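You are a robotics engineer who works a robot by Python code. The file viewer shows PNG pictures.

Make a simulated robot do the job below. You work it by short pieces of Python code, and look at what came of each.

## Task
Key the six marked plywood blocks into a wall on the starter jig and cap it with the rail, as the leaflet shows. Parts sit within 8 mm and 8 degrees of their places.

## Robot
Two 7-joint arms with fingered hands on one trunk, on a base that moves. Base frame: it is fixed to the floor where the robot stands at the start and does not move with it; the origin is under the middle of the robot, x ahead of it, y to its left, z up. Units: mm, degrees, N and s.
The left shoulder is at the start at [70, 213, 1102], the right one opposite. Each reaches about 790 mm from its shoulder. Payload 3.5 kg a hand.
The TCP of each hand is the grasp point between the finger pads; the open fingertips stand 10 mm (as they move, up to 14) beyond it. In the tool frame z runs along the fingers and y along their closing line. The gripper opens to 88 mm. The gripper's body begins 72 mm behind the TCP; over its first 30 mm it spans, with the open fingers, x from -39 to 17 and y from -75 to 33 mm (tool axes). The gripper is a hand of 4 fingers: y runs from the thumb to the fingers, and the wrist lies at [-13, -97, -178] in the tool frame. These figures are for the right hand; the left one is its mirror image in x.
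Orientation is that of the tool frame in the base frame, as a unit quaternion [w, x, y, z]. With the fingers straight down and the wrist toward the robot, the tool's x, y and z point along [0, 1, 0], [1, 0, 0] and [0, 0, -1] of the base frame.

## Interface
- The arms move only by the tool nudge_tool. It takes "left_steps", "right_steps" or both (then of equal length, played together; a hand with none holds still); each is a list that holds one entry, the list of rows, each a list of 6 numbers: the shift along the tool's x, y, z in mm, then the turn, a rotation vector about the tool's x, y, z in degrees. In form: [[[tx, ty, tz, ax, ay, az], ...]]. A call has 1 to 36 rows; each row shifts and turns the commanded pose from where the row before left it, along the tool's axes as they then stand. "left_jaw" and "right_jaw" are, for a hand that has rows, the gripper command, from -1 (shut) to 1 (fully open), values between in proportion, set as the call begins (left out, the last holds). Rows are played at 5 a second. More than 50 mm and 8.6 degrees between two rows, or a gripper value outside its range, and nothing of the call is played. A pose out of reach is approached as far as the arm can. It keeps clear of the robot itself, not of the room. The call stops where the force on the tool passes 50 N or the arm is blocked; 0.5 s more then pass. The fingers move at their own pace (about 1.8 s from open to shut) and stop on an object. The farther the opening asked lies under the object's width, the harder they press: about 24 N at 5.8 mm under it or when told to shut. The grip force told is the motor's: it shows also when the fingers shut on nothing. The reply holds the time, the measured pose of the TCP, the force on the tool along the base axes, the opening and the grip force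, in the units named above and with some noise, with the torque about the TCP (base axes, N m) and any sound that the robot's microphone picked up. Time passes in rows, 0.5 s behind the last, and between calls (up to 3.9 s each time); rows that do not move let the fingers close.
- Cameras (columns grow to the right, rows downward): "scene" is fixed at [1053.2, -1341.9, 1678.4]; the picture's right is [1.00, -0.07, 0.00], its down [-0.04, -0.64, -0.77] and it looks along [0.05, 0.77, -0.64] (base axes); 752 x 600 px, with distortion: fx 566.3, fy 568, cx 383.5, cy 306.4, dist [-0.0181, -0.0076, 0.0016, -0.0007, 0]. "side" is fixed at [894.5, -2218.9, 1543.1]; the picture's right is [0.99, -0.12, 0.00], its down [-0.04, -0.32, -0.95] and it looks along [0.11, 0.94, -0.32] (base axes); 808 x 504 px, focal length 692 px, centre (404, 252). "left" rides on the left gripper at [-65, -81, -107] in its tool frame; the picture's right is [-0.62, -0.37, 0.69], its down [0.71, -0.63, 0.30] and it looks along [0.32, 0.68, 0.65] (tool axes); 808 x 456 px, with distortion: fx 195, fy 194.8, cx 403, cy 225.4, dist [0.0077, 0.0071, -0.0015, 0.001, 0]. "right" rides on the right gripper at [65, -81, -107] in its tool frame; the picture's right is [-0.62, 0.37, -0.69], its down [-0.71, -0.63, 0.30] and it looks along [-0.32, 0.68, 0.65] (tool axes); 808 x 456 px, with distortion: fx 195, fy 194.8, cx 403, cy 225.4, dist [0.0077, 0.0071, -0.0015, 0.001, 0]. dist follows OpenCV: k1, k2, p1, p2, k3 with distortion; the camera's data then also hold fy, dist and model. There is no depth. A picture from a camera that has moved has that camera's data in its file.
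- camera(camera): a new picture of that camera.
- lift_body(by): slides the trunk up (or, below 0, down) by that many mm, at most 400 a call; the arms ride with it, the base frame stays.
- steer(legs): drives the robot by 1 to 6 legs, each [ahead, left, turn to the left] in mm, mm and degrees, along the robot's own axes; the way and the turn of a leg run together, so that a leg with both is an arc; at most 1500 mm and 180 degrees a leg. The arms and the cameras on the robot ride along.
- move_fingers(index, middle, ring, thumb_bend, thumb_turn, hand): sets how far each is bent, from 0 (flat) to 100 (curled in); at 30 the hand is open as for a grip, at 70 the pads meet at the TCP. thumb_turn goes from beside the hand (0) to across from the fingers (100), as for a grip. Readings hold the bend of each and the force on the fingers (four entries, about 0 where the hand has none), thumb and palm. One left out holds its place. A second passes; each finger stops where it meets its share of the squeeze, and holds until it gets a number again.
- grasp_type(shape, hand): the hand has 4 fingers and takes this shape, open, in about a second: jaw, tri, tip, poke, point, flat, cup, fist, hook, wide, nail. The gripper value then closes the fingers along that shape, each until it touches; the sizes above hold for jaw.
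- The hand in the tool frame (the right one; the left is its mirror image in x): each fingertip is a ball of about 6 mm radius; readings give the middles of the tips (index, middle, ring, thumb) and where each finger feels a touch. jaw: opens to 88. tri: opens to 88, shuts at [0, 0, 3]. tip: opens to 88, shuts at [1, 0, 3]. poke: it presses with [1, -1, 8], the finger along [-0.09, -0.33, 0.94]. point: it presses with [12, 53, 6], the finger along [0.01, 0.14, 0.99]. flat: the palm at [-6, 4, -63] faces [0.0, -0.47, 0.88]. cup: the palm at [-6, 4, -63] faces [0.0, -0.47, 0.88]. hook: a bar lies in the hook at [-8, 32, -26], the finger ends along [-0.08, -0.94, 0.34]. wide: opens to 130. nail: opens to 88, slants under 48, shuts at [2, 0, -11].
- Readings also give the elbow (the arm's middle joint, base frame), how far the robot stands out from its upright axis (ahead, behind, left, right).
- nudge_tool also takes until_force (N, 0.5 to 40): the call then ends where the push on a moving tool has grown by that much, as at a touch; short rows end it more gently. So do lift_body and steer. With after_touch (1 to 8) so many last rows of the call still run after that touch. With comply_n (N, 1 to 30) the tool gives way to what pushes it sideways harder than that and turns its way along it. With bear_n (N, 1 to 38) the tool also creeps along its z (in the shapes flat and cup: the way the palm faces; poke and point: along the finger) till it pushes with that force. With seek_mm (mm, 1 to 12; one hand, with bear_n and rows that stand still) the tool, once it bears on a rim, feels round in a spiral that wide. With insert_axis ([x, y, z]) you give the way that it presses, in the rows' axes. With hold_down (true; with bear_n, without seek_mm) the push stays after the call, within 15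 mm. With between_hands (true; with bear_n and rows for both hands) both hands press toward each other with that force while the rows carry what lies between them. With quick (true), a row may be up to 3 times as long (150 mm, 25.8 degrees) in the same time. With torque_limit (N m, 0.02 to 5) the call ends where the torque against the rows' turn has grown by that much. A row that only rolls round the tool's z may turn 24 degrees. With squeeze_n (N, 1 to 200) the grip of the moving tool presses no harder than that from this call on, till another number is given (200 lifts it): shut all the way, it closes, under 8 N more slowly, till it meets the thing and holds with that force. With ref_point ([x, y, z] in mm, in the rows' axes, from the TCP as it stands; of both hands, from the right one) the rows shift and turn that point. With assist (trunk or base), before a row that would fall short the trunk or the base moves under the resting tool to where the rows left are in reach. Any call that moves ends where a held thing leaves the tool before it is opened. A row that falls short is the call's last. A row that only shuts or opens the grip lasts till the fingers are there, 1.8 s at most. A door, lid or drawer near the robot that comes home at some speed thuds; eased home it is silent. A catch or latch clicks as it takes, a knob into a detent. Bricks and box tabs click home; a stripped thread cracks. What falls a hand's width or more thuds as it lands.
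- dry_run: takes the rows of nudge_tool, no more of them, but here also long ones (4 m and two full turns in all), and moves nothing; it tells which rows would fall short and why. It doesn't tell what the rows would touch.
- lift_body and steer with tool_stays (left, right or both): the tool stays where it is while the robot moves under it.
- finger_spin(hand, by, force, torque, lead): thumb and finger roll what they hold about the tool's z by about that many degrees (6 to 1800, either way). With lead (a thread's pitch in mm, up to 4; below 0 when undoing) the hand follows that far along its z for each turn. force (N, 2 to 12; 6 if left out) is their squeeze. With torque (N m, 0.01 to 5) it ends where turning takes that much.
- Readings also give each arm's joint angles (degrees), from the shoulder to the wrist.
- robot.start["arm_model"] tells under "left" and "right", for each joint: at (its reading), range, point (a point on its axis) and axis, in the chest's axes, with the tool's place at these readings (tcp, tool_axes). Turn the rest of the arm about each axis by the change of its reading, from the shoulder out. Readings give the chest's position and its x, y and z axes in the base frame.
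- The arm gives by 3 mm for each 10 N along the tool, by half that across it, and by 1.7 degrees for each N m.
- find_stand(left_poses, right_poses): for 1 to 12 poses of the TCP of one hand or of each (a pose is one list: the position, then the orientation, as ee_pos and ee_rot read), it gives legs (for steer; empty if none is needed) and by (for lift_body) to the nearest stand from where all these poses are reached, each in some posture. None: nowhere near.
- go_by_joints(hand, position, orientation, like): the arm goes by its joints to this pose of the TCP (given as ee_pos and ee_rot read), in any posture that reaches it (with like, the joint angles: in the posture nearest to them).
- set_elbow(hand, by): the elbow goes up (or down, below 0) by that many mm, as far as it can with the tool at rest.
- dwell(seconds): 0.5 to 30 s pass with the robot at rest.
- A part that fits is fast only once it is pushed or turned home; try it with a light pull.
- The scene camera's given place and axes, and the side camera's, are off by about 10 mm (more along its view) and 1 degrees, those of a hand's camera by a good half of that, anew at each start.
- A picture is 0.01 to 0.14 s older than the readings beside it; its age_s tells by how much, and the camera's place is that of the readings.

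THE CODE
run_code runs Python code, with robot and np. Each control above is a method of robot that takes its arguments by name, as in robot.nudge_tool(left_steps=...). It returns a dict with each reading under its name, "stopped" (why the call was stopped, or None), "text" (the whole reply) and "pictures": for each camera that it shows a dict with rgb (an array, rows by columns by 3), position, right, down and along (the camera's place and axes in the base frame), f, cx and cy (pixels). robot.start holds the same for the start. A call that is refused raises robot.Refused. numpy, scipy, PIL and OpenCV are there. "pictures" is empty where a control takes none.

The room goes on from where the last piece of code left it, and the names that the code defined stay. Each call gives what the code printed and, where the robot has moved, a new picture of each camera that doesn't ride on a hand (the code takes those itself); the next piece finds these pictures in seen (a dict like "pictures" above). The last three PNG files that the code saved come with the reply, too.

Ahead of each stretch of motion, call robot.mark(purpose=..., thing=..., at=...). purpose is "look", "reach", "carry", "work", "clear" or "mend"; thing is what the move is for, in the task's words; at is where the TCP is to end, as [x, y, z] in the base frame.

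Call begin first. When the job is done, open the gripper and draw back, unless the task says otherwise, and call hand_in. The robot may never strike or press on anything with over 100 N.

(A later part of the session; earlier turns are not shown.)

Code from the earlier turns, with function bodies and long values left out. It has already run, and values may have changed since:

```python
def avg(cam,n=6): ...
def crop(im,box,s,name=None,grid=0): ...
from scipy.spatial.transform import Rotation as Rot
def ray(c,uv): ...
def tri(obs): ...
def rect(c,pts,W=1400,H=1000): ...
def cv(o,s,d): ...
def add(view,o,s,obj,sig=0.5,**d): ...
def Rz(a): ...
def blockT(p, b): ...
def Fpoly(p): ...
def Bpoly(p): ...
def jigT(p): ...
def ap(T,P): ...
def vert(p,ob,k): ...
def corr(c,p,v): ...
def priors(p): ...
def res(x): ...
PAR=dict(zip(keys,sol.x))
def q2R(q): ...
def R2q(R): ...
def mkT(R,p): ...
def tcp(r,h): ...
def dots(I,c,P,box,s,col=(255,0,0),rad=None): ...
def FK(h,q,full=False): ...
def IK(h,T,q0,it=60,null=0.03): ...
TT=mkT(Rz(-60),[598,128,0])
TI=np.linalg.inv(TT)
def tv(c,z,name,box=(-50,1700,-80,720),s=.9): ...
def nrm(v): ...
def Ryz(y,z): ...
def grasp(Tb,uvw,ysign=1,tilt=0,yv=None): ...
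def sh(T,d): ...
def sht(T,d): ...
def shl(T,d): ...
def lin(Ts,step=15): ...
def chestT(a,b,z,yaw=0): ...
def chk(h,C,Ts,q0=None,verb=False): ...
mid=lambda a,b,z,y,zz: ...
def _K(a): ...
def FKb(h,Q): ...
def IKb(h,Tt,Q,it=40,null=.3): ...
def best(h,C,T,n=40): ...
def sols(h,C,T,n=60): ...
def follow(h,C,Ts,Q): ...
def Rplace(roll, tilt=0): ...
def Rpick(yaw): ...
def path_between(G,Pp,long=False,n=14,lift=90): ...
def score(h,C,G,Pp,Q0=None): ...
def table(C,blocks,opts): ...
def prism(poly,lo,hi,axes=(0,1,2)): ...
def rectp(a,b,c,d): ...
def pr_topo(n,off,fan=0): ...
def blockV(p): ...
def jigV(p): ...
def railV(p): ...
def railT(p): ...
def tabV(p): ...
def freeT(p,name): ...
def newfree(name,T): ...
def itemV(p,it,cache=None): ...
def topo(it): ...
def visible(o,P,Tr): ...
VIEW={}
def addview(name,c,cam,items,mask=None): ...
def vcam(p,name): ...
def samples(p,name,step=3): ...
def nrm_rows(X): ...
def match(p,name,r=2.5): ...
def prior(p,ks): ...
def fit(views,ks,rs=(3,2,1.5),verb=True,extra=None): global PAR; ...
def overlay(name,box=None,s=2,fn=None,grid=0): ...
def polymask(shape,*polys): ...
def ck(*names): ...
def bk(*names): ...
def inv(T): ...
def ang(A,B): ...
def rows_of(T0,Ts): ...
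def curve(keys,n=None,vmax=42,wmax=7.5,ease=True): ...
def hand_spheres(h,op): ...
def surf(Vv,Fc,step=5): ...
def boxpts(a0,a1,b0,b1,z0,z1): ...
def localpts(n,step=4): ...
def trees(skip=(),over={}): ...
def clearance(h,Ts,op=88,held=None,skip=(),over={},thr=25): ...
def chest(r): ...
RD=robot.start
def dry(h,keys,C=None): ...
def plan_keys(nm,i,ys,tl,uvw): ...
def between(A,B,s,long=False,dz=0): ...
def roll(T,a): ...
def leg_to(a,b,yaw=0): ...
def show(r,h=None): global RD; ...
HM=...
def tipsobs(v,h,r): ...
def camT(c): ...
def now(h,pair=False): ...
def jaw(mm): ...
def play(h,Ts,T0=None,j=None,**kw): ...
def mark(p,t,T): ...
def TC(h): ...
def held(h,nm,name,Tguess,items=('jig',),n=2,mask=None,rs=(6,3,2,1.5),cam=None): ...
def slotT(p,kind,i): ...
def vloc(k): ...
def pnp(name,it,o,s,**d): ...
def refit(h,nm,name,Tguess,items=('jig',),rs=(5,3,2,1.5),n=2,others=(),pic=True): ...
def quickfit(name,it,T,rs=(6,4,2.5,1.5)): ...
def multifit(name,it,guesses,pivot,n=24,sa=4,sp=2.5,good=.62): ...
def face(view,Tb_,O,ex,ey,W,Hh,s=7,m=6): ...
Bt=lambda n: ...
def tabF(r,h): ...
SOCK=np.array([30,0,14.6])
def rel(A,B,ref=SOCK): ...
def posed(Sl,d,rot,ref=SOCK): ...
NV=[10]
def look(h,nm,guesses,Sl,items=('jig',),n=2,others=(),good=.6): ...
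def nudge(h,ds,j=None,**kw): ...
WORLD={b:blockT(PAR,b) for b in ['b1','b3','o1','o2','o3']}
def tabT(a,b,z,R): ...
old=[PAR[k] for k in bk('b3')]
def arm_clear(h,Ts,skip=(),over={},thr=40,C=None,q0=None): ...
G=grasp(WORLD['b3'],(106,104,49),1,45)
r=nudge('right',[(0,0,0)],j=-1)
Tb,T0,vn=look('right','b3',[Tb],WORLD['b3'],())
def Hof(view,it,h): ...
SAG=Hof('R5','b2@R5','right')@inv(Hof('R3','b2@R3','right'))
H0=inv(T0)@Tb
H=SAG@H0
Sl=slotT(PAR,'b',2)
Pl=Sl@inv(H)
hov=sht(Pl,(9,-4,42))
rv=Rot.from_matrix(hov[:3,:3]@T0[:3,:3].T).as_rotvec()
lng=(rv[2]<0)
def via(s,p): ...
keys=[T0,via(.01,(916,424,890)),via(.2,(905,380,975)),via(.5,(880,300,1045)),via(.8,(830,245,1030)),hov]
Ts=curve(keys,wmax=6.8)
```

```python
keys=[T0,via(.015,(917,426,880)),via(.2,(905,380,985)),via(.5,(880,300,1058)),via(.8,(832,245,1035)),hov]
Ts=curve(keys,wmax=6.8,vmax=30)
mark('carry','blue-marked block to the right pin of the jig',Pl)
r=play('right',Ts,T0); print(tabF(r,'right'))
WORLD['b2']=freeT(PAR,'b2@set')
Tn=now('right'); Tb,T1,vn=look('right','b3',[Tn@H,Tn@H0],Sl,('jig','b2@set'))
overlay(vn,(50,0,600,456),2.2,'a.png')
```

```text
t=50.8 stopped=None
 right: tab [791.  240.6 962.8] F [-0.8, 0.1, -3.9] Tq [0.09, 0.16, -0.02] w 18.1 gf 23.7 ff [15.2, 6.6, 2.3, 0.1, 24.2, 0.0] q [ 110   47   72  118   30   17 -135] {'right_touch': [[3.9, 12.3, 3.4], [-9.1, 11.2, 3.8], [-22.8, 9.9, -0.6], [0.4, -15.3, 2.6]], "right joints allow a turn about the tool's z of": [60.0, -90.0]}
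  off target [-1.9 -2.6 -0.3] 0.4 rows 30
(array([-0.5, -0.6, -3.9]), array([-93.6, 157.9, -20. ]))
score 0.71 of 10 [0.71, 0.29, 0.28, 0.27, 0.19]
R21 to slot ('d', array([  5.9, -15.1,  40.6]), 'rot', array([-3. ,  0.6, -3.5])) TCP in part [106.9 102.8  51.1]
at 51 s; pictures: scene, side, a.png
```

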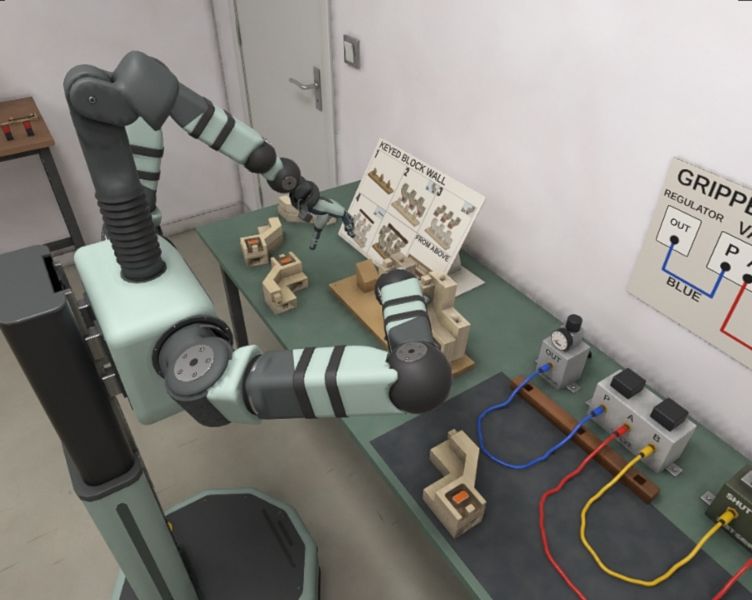

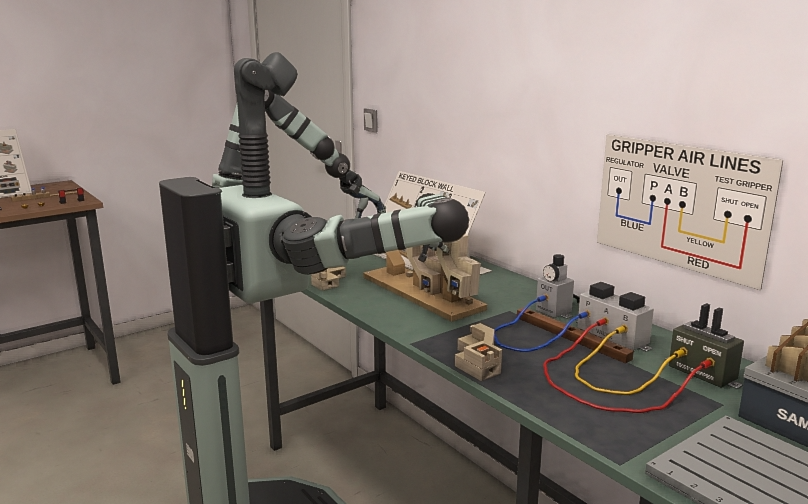

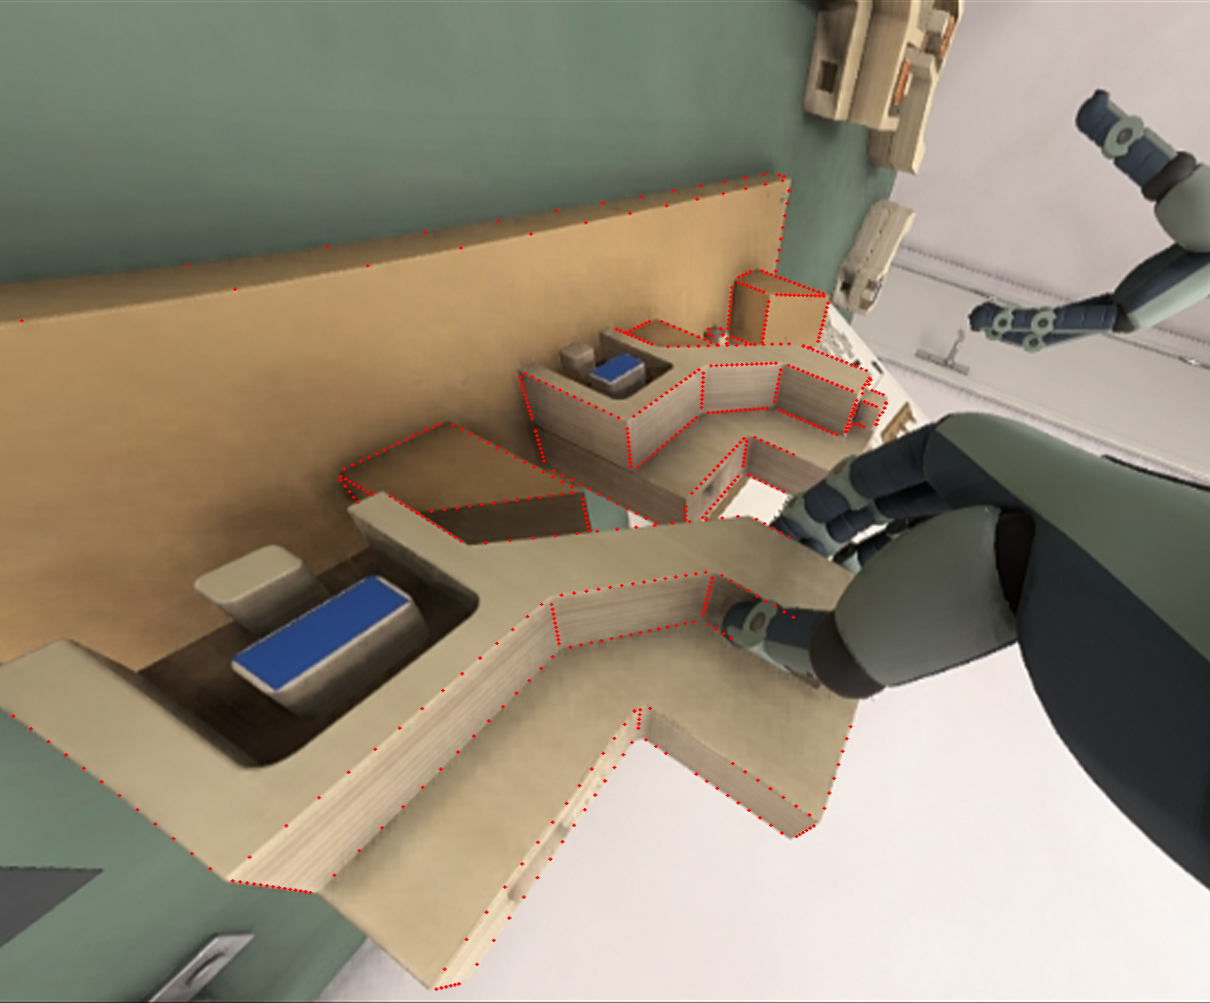

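```python
def prior(p,ks):
    r=[]
    for k in ks:
        if ':' in k: r.append(p[k]/(1.3 if k[-1] in 'xyz' else .2))
        elif k[:2] in('S0','D0') and len(k)==3: r.append(p[k]/(12 if k[-1] in 'xyz' else .7))
        elif k[:2] in('L0','R0') and len(k)==3: r.append(p[k]/(4 if k[-1] in 'xyz' else .5))
        elif '.' in k: r.append(p[k]/(30 if k[-1] in 'xyz' else 15))
        else: r.append((p[k]-PAR[k])/8)
    return r
def tool_of(vn,h):
    # TCP as the picture places it (the view's own small correction included)
    c=VIEW[vn]['c']; A=camT(vcam(PAR,vn))@inv(camT(corr(c,PAR,VIEW[vn]['cam']))); return A@camT(c)@inv(TC(h))
def servo(h,vn,Tb,Sl,steps,**kw):
    """steps: (d,rot) of the part against its place"""
    T0=tool_of(vn,h); H=inv(T0)@Tb; Ts=[posed(Sl,d,ro)@inv(H) for d,ro in steps]
    a={h+'_steps':[rows_of(T0,Ts)]}; r=show(robot.nudge_tool(**a,**kw),h); print('  F,T table',tabF(r,h)); return r,H
def ramp(Sl,Tb,d1,r1,fr,lead=1.0):
    _,d0,_,r0=rel(Sl,Tb); d1=np.array(d1,float); r1=np.array(r1,float); out=[]
    for s in fr:
        q=min(1,s*lead); d=d0+(d1-d0)*np.array([q,q,s]); out.append((d,r0+(r1-r0)*q))
    return out
r,H=servo('right',vn,Tb,Sl,ramp(Sl,Tb,(.8,0,18),(0,0,0),[.15,.4,.65,.87,1],1.3))
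Tn=now('right'); Tb,T1,vn=look('right','b3',[Tn@H],Sl,('jig','b2@set'),n=3)
```

```text
t=52.2 stopped=None
 right: tab [786.9 245.3 938.8] F [0.2, 0.7, -3.4] Tq [0.07, 0.16, -0.02] w 18.0 gf 23.8 ff [14.9, 6.7, 2.8, 0.0, 24.2, 0.0] q [ 103   48   72  117   23   18 -146] {'right_touch': [[3.7, 12.7, 3.0], [-10.0, 12.2, 4.2], [-22.5, 9.5, 0.7], [-0.9, -15.2, 2.2]], "right joints allow a turn about the tool's z of": [80.0, -90.0]}
  F,T table (array([-0.5,  0.5, -3.4]), array([-103.6,  140.6,  -20. ]))
score 0.73 of 1 [0.73]
R22 to slot ('d', array([ 1.9, -1.5, 18.6]), 'rot', array([-1.3, -0.6,  0.7])) TCP in part [106.  102.4  51.6]
at 52 s; pictures: scene, side
```

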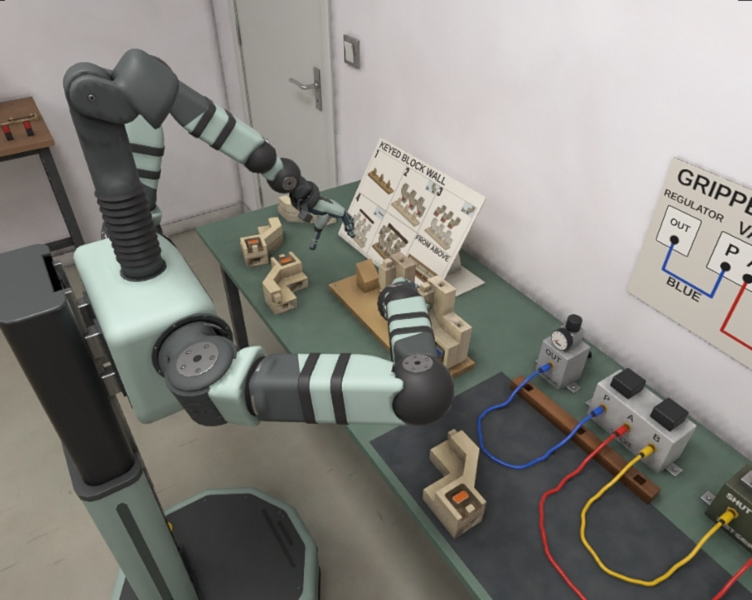

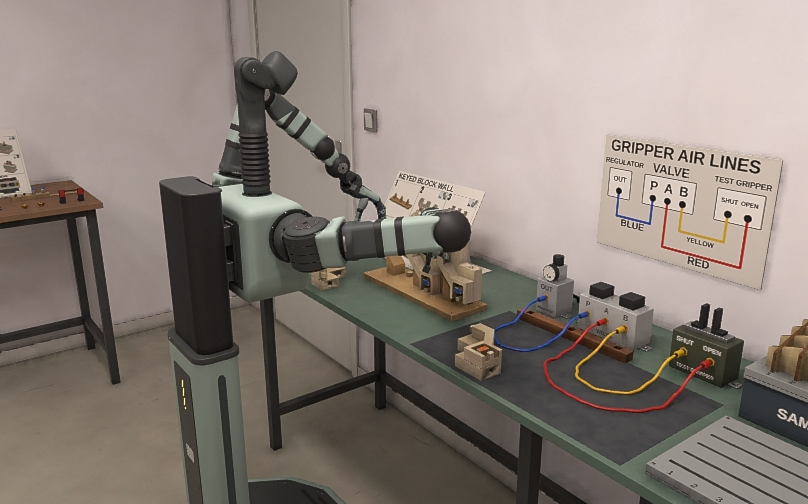

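```python
r,H=servo('right',vn,Tb,Sl,[((.6,-.4,17),(-.3,0,.2)),((0,0,15.5),(0,0,0)),((0,0,14),(0,0,0)),((0,0,12),(0,0,0)),((0,0,10),(0,0,0))])
Tn=now('right'); Tb,T1,vn=look('right','b3',[Tn@H,Tb],Sl,('jig','b2@set'),n=3)
```

```text
t=53.5 stopped=None
 right: tab [786.6 246.8 930.6] F [0.1, 0.0, -2.7] Tq [0.04, 0.16, -0.04] w 18.0 gf 24.1 ff [14.1, 6.1, 3.2, 0.1, 23.7, 0.0] q [ 101   48   72  118   20   20 -148] {'right_touch': [[4.1, 13.3, 3.6], [-8.8, 11.6, 4.3], [-23.0, 9.9, 0.3], [-0.4, -15.6, 1.7]], "right joints allow a turn about the tool's z of": [80.0, -90.0]}
  F,T table (array([ 0.1,  0.1, -2.7]), array([-118.6,  114.6,  -40. ]))
score 0.74 of 5 [0.74, 0.74, 0.26, 0.22, 0.12]
R23 to slot ('d', array([-0.3, -0. ,  9.3]), 'rot', array([-0.2,  0. , -0.2])) TCP in part [107.5 102.6  50.7]
at 54 s; pictures: scene, side
```

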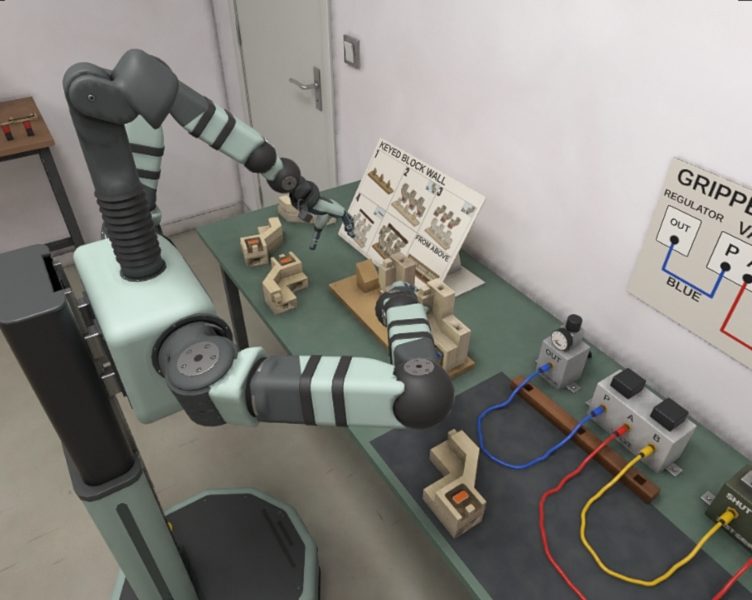

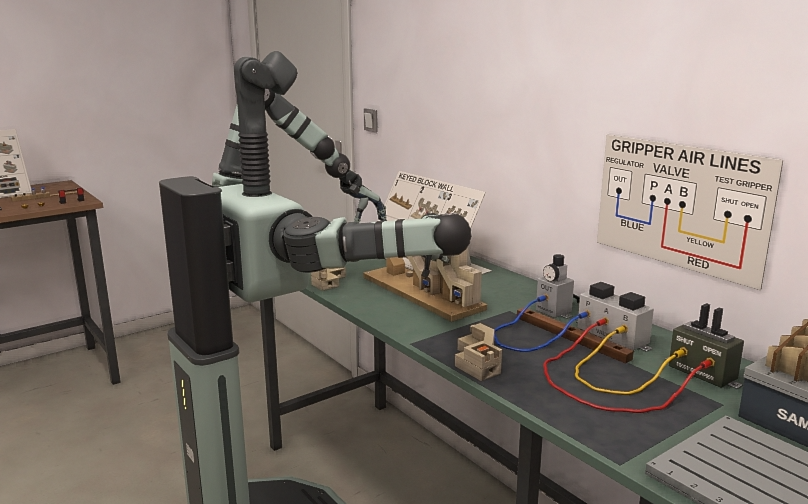

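```python
mark('work','blue-marked block pressed home on the right pin',Sl@inv(H))
r,H=servo('right',vn,Tb,Sl,[((0,0,6),(0,0,0)),((0,0,2.5),(0,0,0)),((.5,0,-1),(0,0,0)),((1.2,.3,-4),(0,0,0)),((2,.5,-7),(0,0,0)),((2,.5,-7),(0,0,0))])
Tb,T1,vn=look('right','b3',[posed(Sl,(0,0,1.4),(0,0,0))],Sl,('jig','b2@set'),n=3)
def oslot(Bl):
    # orange block standing on the pin of blue block Bl
    pc=ap(Bl,[(PAR['pu0']+PAR['pu1'])/2,PAR['Hf'],(PAR['pw0']+PAR['pw1'])/2]); R=Bl[:3,:3]@np.diag([-1,1,1.]); return mkT(R,pc-R@SOCK)
OS=[oslot(posed(slotT(PAR,'b',i),(0,0,1.4),(0,0,0))) for i in range(3)]
SAGm=lambda S: np.diag([-1,1,1,1.])@S@np.diag([-1,1,1,1.])
def sc(h,nm,ys,tl,Sl_,C,sag):
    G=grasp(WORLD[nm],(106,104,50),ys,tl); H=sag@inv(G)@WORLD[nm]; return round(score(h,C,G,sht(Sl_@inv(H),(0,0,10)))[0])
SAGi=mkT(Rot.from_rotvec(np.radians([0,7,-3])).as_matrix(),[0,0,0])
for s in [(400,-330,1101),(400,-380,1101),(450,-330,1101),(450,-380,1101),(400,-330,1180),(450,-330,1180),(400,-380,1180),(450,-380,1180),(450,-430,1101),(500,-430,1150),(500,-430,1200),(350,-380,1150)]:
    C=chestT(*s); print(s,sc('left','b1',-1,35,slotT(PAR,'b',0),C,SAGm(SAGi)),sc('left','o1',1,45,OS[0],C,SAGm(SAG)),sc('right','o2',-1,35,OS[1],C,SAGi))
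```

```text
t=54.8 stopped=None
 right: tab [786.5 244.5 920.4] F [-1.3, 1.2, 6.7] Tq [0.08, 0.05, -0.03] w 18.1 gf 23.4 ff [14.9, 7.1, 3.8, 0.0, 24.0, 0.0] q [  99   48   70  118   17   22 -151] {'right_touch': [[2.6, 13.1, 2.7], [-8.3, 12.2, 3.6], [-22.4, 9.5, 0.7], [-1.8, -14.9, 3.0]], "right joints allow a turn about the tool's z of": [90.0, -90.0]}
  F,T table (array([-1.7, -0.5,  6.7]), array([ -3.3,  94.3, -30. ]))
score 0.76 of 1 [0.76]
R24 to slot ('d', array([0.6, 0.3, 2. ]), 'rot', array([ 0.5, -0.5, -0.3])) TCP in part [106.9 101.2  50.4]
(400, -330, 1101) 23 16 -99
(400, -380, 1101) 28 13 8
(450, -330, 1101) 32 26 -1
(450, -380, 1101) 38 23 11
(400, -330, 1180) 27 16 1
(450, -330, 1180) 33 27 2
(400, -380, 1180) 25 14 12
(450, -380, 1180) 33 24 13
(450, -430, 1101) 17 18 21
(500, -430, 1150) -99 29 26
(500, -430, 1200) -99 28 27
(350, -380, 1150) 17 2 11
at 55 s; pictures: scene, side
```

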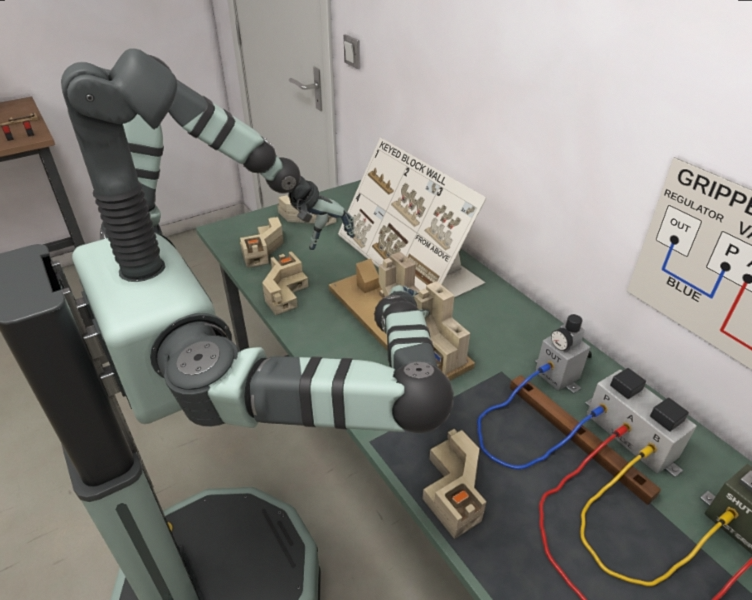

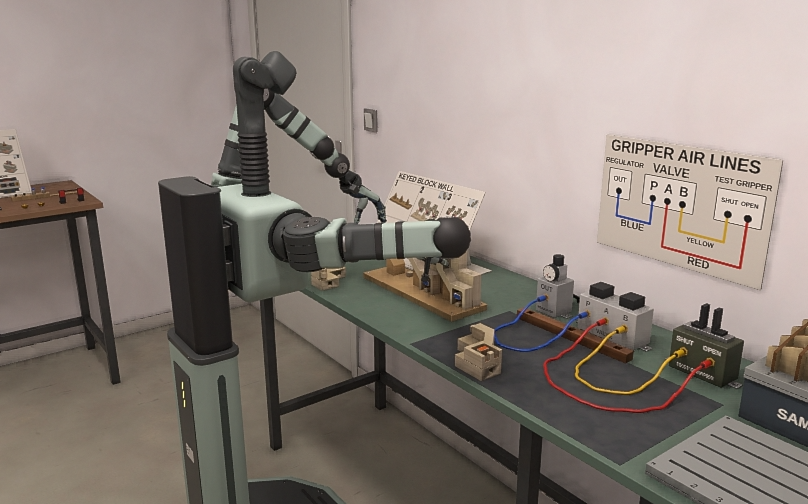

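```python
mark('clear','blue-marked block on the right pin',shl(now('right'),(0,0,-55)))
r=nudge('right',[(0,0,1),(0,0,2)]+[(0,0,0)]*3,j=jaw(60))
Tb,T1,vn=look('right','b3',[Tb],Sl,('jig','b2@set'),n=3); newfree('b3@set',Tb); WORLD['b3']=Tb.copy()
def seq(h,nm,ys,tl,Sl_,sag,uvw=(106,104,50)):
    G=grasp(WORLD[nm],uvw,ys,tl); H=sag@inv(G)@WORLD[nm]; Pl=Sl_@inv(H)
    return [shl(G,(0,0,-55)),G,sh(G,(0,0,30)),between(G,Pl,.5,dz=100),sht(Pl,(0,-40,40)),Pl,shl(Pl,(0,0,-55))]
for s in [(455,-415,1101),(450,-380,1101)]:
    C=chestT(*s); k1=seq('left','b1',-1,35,slotT(PAR,'b',0),SAGm(SAGi)); k2=seq('left','o1',1,45,OS[0],SAGm(SAG)); k3=seq('right','o2',-1,35,OS[1],SAGi)
    park=k3[0].copy(); park[:3,3]=ap(TT,[700,50,1000])
    print(s,dry('left',k1+k2,C)['text'][:300]); print(dry('right',[park]+k3,C)['text'][:300])
```

```text
t=58.6 stopped=None
 right: tab [788.6 246.5 917.3] F [-0.2, -0.8, 0.4] Tq [0.01, -0.03, -0.03] w 58.5 gf 0.0 ff [0.0, 0.0, 0.0, 0.0, 0.0, 0.1] q [  99   48   70  117   17   21 -151] {'left_mean force': [0.09, 0.02, -0.24], 'right_mean force': [-0.01, 0.36, 0.1], "right joints allow a turn about the tool's z of": [90.0, -90.0]}
  F,T table (array([-0.3,  0.2,  0.1]), array([ 31. ,  -6.3, -30. ]))
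score 0.76 of 1 [0.76]
R25 to slot ('d', array([-0.1,  0.4,  1.5]), 'rot', array([ 0.5, -0. , -0.3])) TCP in part [106.2  96.6  51. ]
(455, -415, 1101) every row is in reach
left fingertips at the last pose, as now bent (base frame): [[1292.0, -515.0, 1087.0], [1301.0, -512.0, 1097.0], [1307.0, -510.0, 1110.0], [1246.0, -428.0, 1098.0]]
every row is in reach
right fingertips at the last pose, as now bent (base frame): [[1316.0, -556.0, 1080.0], [1321.0, -554.0, 1093.0], [1325.0, -552.0, 1107.0], [1351.0, -619.0, 1082.0]]
(450, -380, 1101) every row is in reach
left fingertips at the last pose, as now bent (base frame): [[1264.0, -537.0, 1087.0], [1273.0, -534.0, 1097.0], [1279.0, -531.0, 1110.0], [1218.0, -450.0, 1098.0]]
every row is in reach
right fingertips at the last pose, as now bent (base frame): [[1288.0, -578.0, 1080.0], [1293.0, -575.0, 1093.0], [1297.0, -574.0, 1107.0], [1323.0, -641.0, 1082.0]]
at 59 s; pictures: scene, side
```

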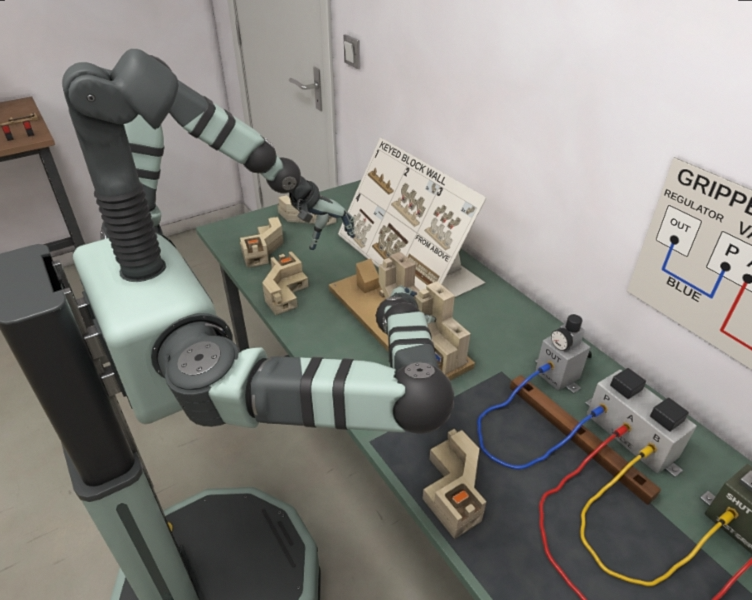

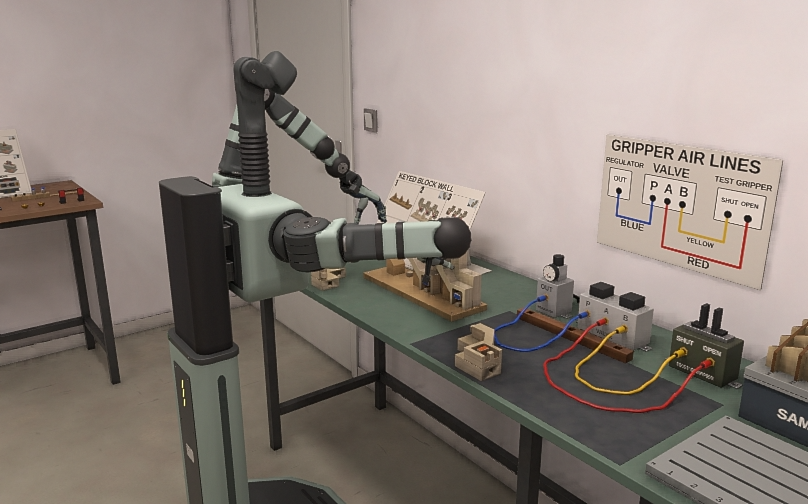

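```python
T0=now('right'); park=grasp(WORLD['o2'],(106,104,50),-1,35); park[:3,3]=ap(TT,[945,150,1000])
m=between(T0,park,.3); m[:3,3]=ap(TT,[812,180,985])
Ts=curve([T0,shl(T0,(0,0,-32)),m,park],wmax=8); clearance('right',Ts,op=60); arm_clear('right',Ts)
mark('clear','blue-marked block on the right pin',park)
r=play('right',Ts,T0)
addview('R26',avg('right',4),'R0',['b2@set','b3@set','jig','o3'],HM['right'])
Gb1=grasp(WORLD['b1'],(106,104,50),-1,35)
mark('reach','blue-marked block at the far left',Gb1)
r=show(robot.steer(legs=[leg_to(450,-405)])); print(ap(TI,r['chest position']),r['robot x, y, heading'])
addview('R27',avg('right',4),'R0',['b2@set','b3@set','jig','o1','o2','b1'],HM['right']); addview('L27',avg('left',4),'L0',['b2@set','b3@set','jig','o1','o2','b1'],HM['left'])
addview('S27',avg('scene',6),'S0',['b2@set','b3@set','jig','o3','rail']); addview('D27',avg('side',6),'D0',['b2@set','b3@set','jig','o3','rail'])
fit(['R26','R27','L27','S27','D27'],ck('b2@set.','b3@set.','R26:','R27:','L27:'),rs=(3,2,1.5),verb=2)
for i,n in ((1,'b2@set'),(2,'b3@set')): print(rel(slotT(PAR,'b',i),freeT(PAR,n)))
overlay('R26',(0,0,600,330),2.3,'a.png'); overlay('L27',(280,0,808,456),2.2,'b.png'); crop(VIEW['D27']['c'],(380,230,490,325),11,'c.png')
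```

```text
('hand', 'b3') 0:16(s0)
   margins [23, 16, 15, 14, 13, 13, 12, 12, 11, 11, 11, 12, 12, 13, 14, 16, 17, 19, 20] [120.  81.  77. 124.  53.  -5. -27.]
t=62.9 stopped=None
 right: tab [ 947.5  151.1 1000.4] F [0.1, 0.6, -0.3] Tq [-0.01, 0.05, 0.0] w 58.5 gf 0.0 ff [0.0, 0.0, 0.0, 0.1, 0.0, 0.0] q [121  81  77 124  53  -5 -28] {"right joints allow a turn about the tool's z of": [230.0, -220.0]}
  off target [1.6 0.5 1.4] 0.3 rows 19
t=65.5 stopped=None
 left: tab [296.3  68.8 999.6] F [0.0, 0.0, -0.5] Tq [0.02, 0.04, 0.0] w 87.4 gf 0.1 ff [0.1, 0.0, 0.0, 0.0, 0.0, 0.1] q [167   0  11 127   8  -4   6]
 right: tab [687.4  51.8 999.7] F [-0.1, 0.6, 0.5] Tq [0.02, 0.02, -0.01] w 58.5 gf 0.0 ff [0.0, 0.0, 0.0, 0.0, 0.0, 0.0] q [121  81  77 124  53  -6 -28] 
[ 453.  -403.3 1101.5] [472.2, -467.5, 29.7]
n 2654 rms 0.48 b2@set.x=0.1±0.2, b2@set.y=0.7±0.8, b2@set.z=-0.5±0.5, b2@set.a=0.3±0.5, b2@set.b=0.6±0.3, b2@set.c=0.5±0.4, b3@set.x=0.5±0.3, b3@set.y=-0.6±0.6, b3@set.z=0.1±0.5, b3@set.a=0.4±0.5, b3@set.b=0.3±0.3, b3@set.c=0.4±0.4, R26:x=-1.0±0.5, R26:y=-0.3±0.6, R26:z=0.1±0.3, R26:a=-0.0±0.1, R26:b=-0.0±0.1, R26:c=0.1±0.0, R27:x=-0.3±0.5, R27:y=-0.8±0.5, R27:z=-1.0±0.4, R27:a=0.0±0.1, R27:b=-0.0±0.1, R27:c=0.0±0.0, L27:x=0.2±0.6, L27:y=-0.3±0.3, L27:z=-1.2±0.4, L27:a=-0.0±0.1, L27:b=-0.0±0.1, L27:c=-0.0±0.1
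('d', array([-0.9,  0. ,  0.5]), 'rot', array([0.2, 0.3, 0.5]))
('d', array([-0.1,  0.6,  1.3]), 'rot', array([0.4, 0.5, 0. ]))
at 65 s; pictures: scene, side, a.png, b.png, c.png
```

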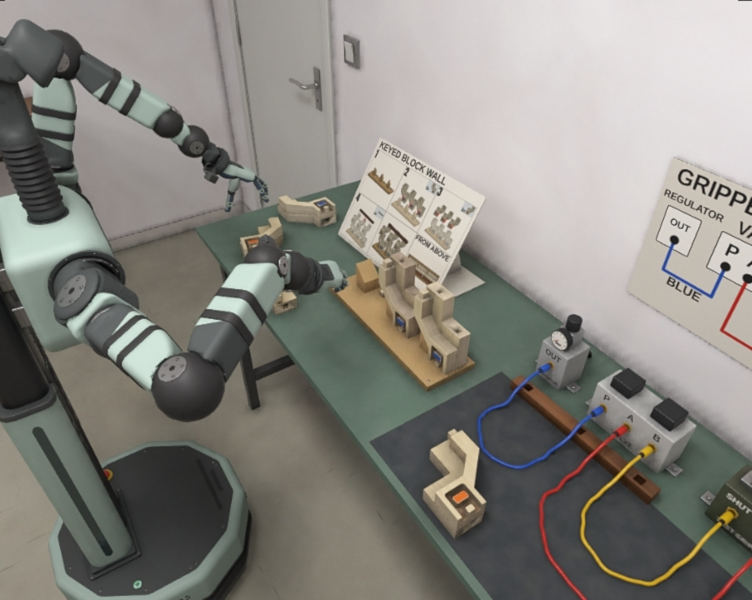

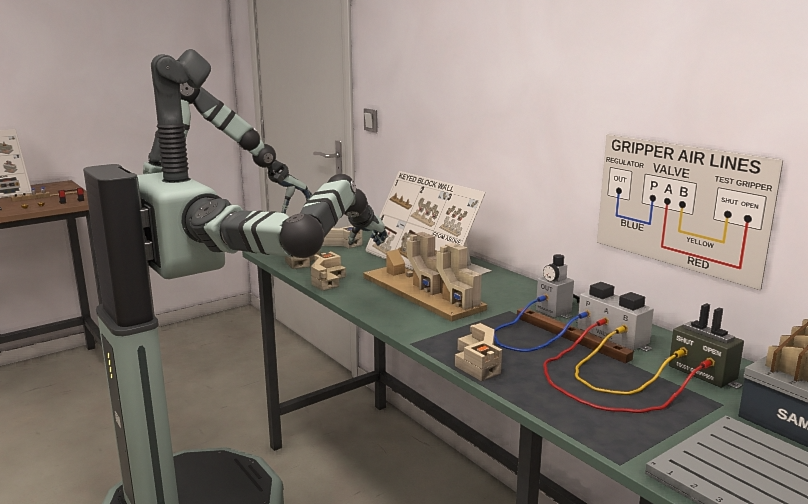

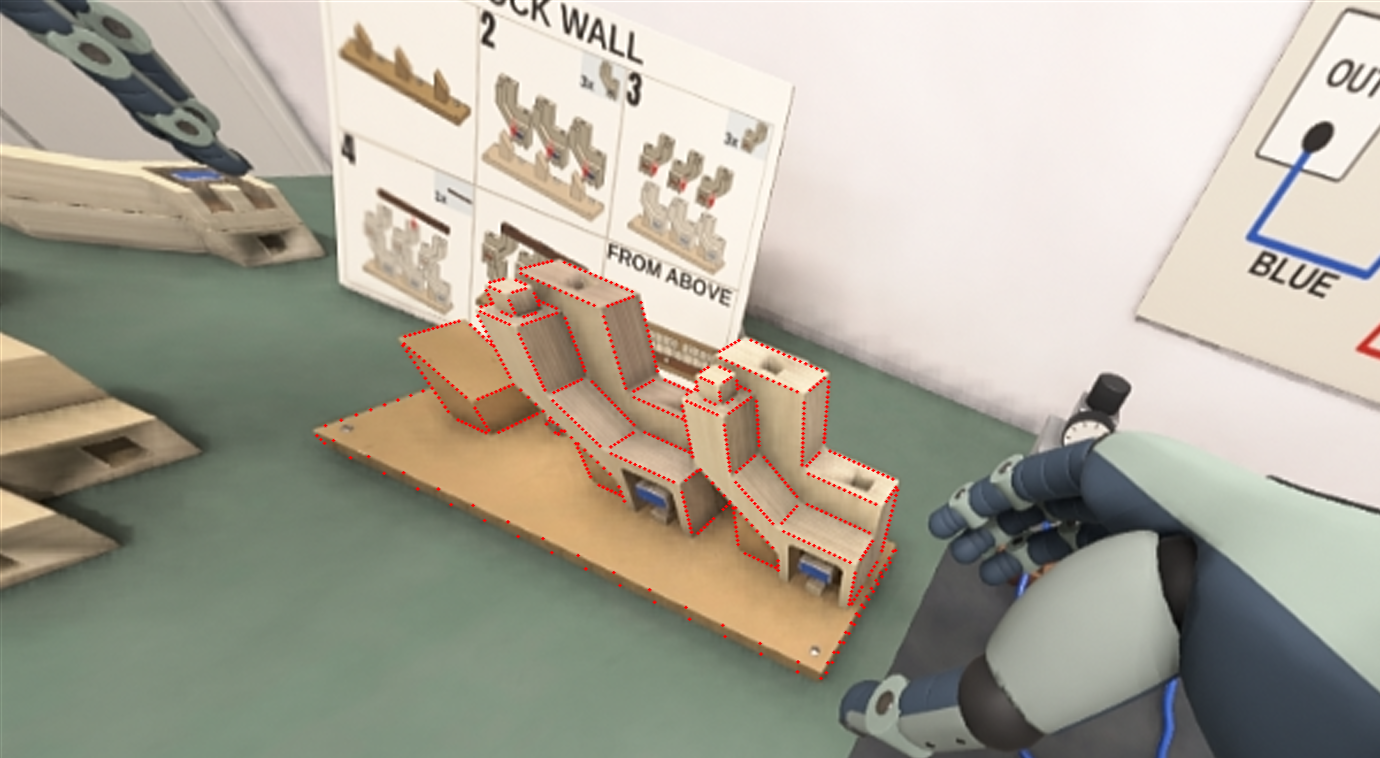

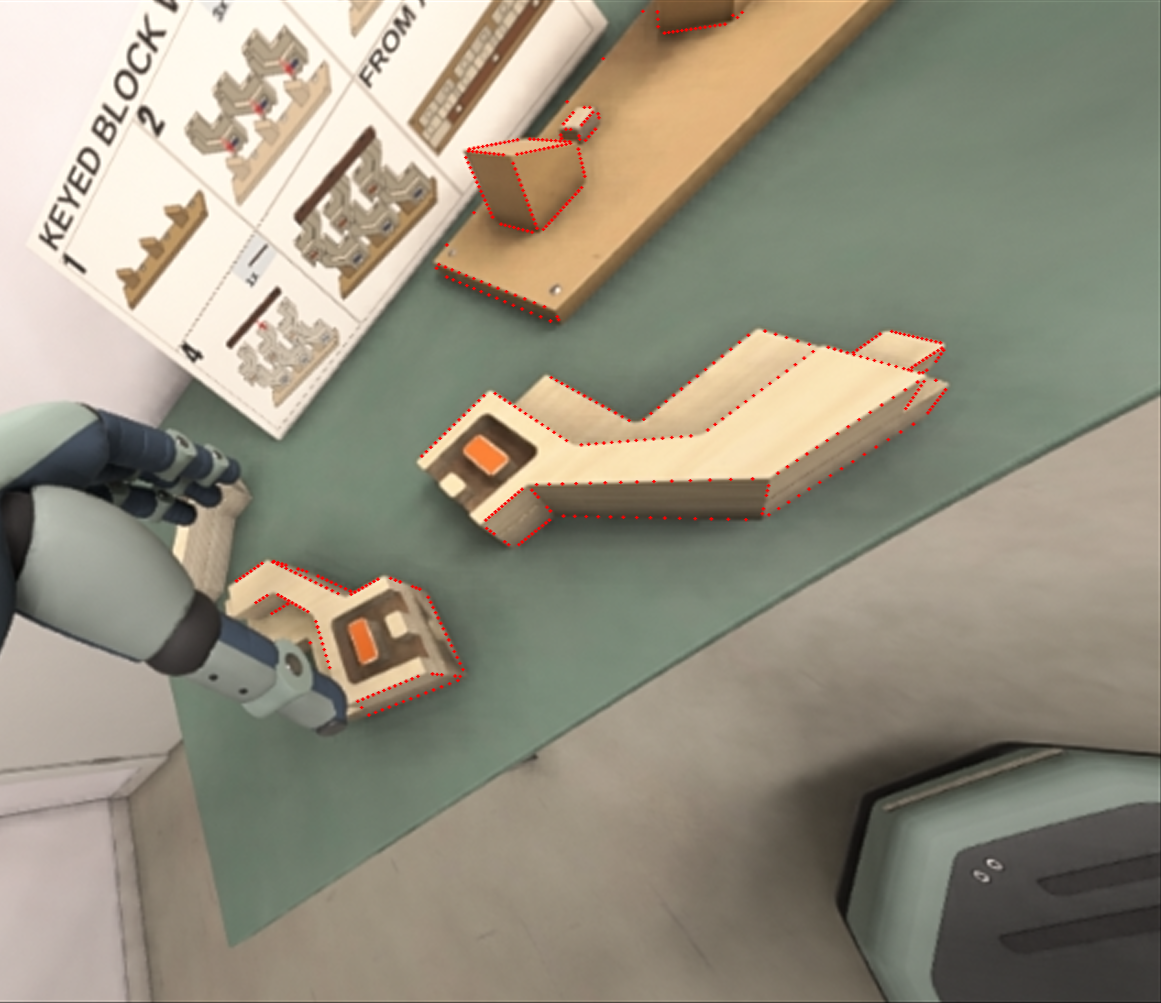

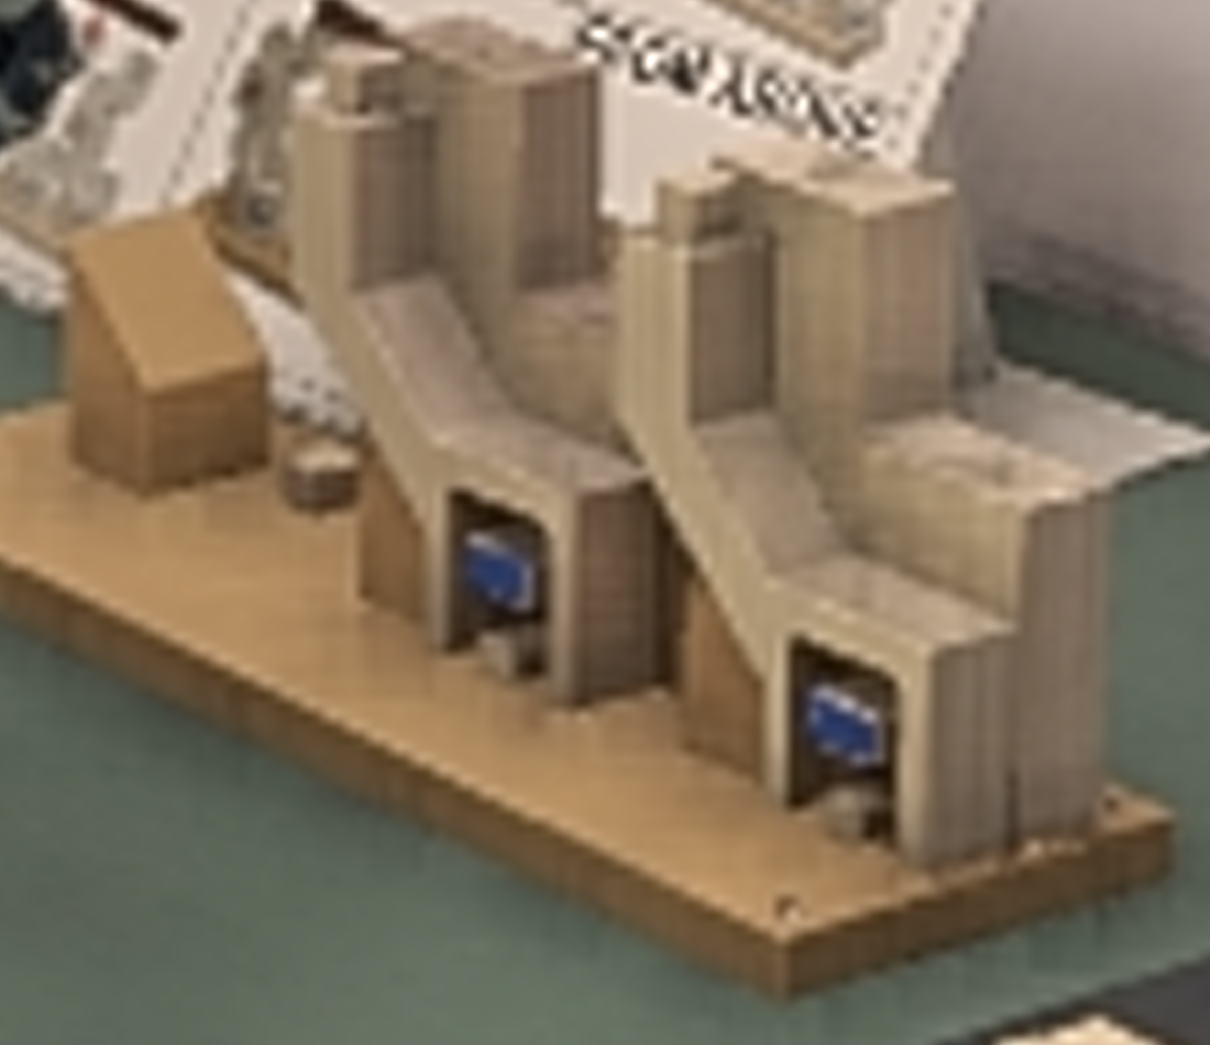

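```python
WORLD['b2']=freeT(PAR,'b2@set'); WORLD['b3']=freeT(PAR,'b3@set')
UI=(106,104,50.5); G=grasp(WORLD['b1'],UI,-1,35); pre=shl(G,(0,0,-52)); T0=now('left',True)
m=between(T0,pre,.6); m[:3,3]=ap(TT,[130,215,965])
Ts=curve([T0,m,pre]); clearance('left',Ts+curve([pre,G]),op=58); arm_clear('left',Ts+[G]); print(dry('left',Ts+[G])['text'][:50])
mark('reach','blue-marked block at the far left',G)
r=play('left',Ts,T0,jaw(58))
addview('L28',avg('left',4),'L0',['b1','o1','o2','jig','b2@set'],HM['left'])
fit(['L28'],ck('L28:'),rs=(4,2.5,1.5),verb=2)
overlay('L28',None,1.8,'a.png')
```

```text
('hand', 'b1') 10:17(s14) 11:15(s14) 12:2(s14)
   margins [6, 10, 14, 18, 24, 30, 39, 51, 42, 33, 39] [ 96.  40.  25.  41. -24. -38.  -9.]
every row is in reach
left fingertips at the last 
t=68.5 stopped=None
 left: tab [ 66.4 259.  895.3] F [0.3, 0.0, 0.0] Tq [0.03, 0.0, 0.03] w 58.6 gf 0.0 ff [0.0, 0.1, 0.0, 0.0, 0.0, 0.0] q [101  42  22  39 -26 -44  -7] {"left joints allow a turn about the tool's z of": [10.0, -70.0]}
  off target [-1.2 -1.9  1.2] 0.35 rows 10
n 441 rms 0.55 L28:x=2.0±0.2, L28:y=0.1±0.2, L28:z=1.0±0.2, L28:a=0.1±0.1, L28:b=0.1±0.1, L28:c=0.0±0.0
at 69 s; pictures: scene, side, a.png
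```

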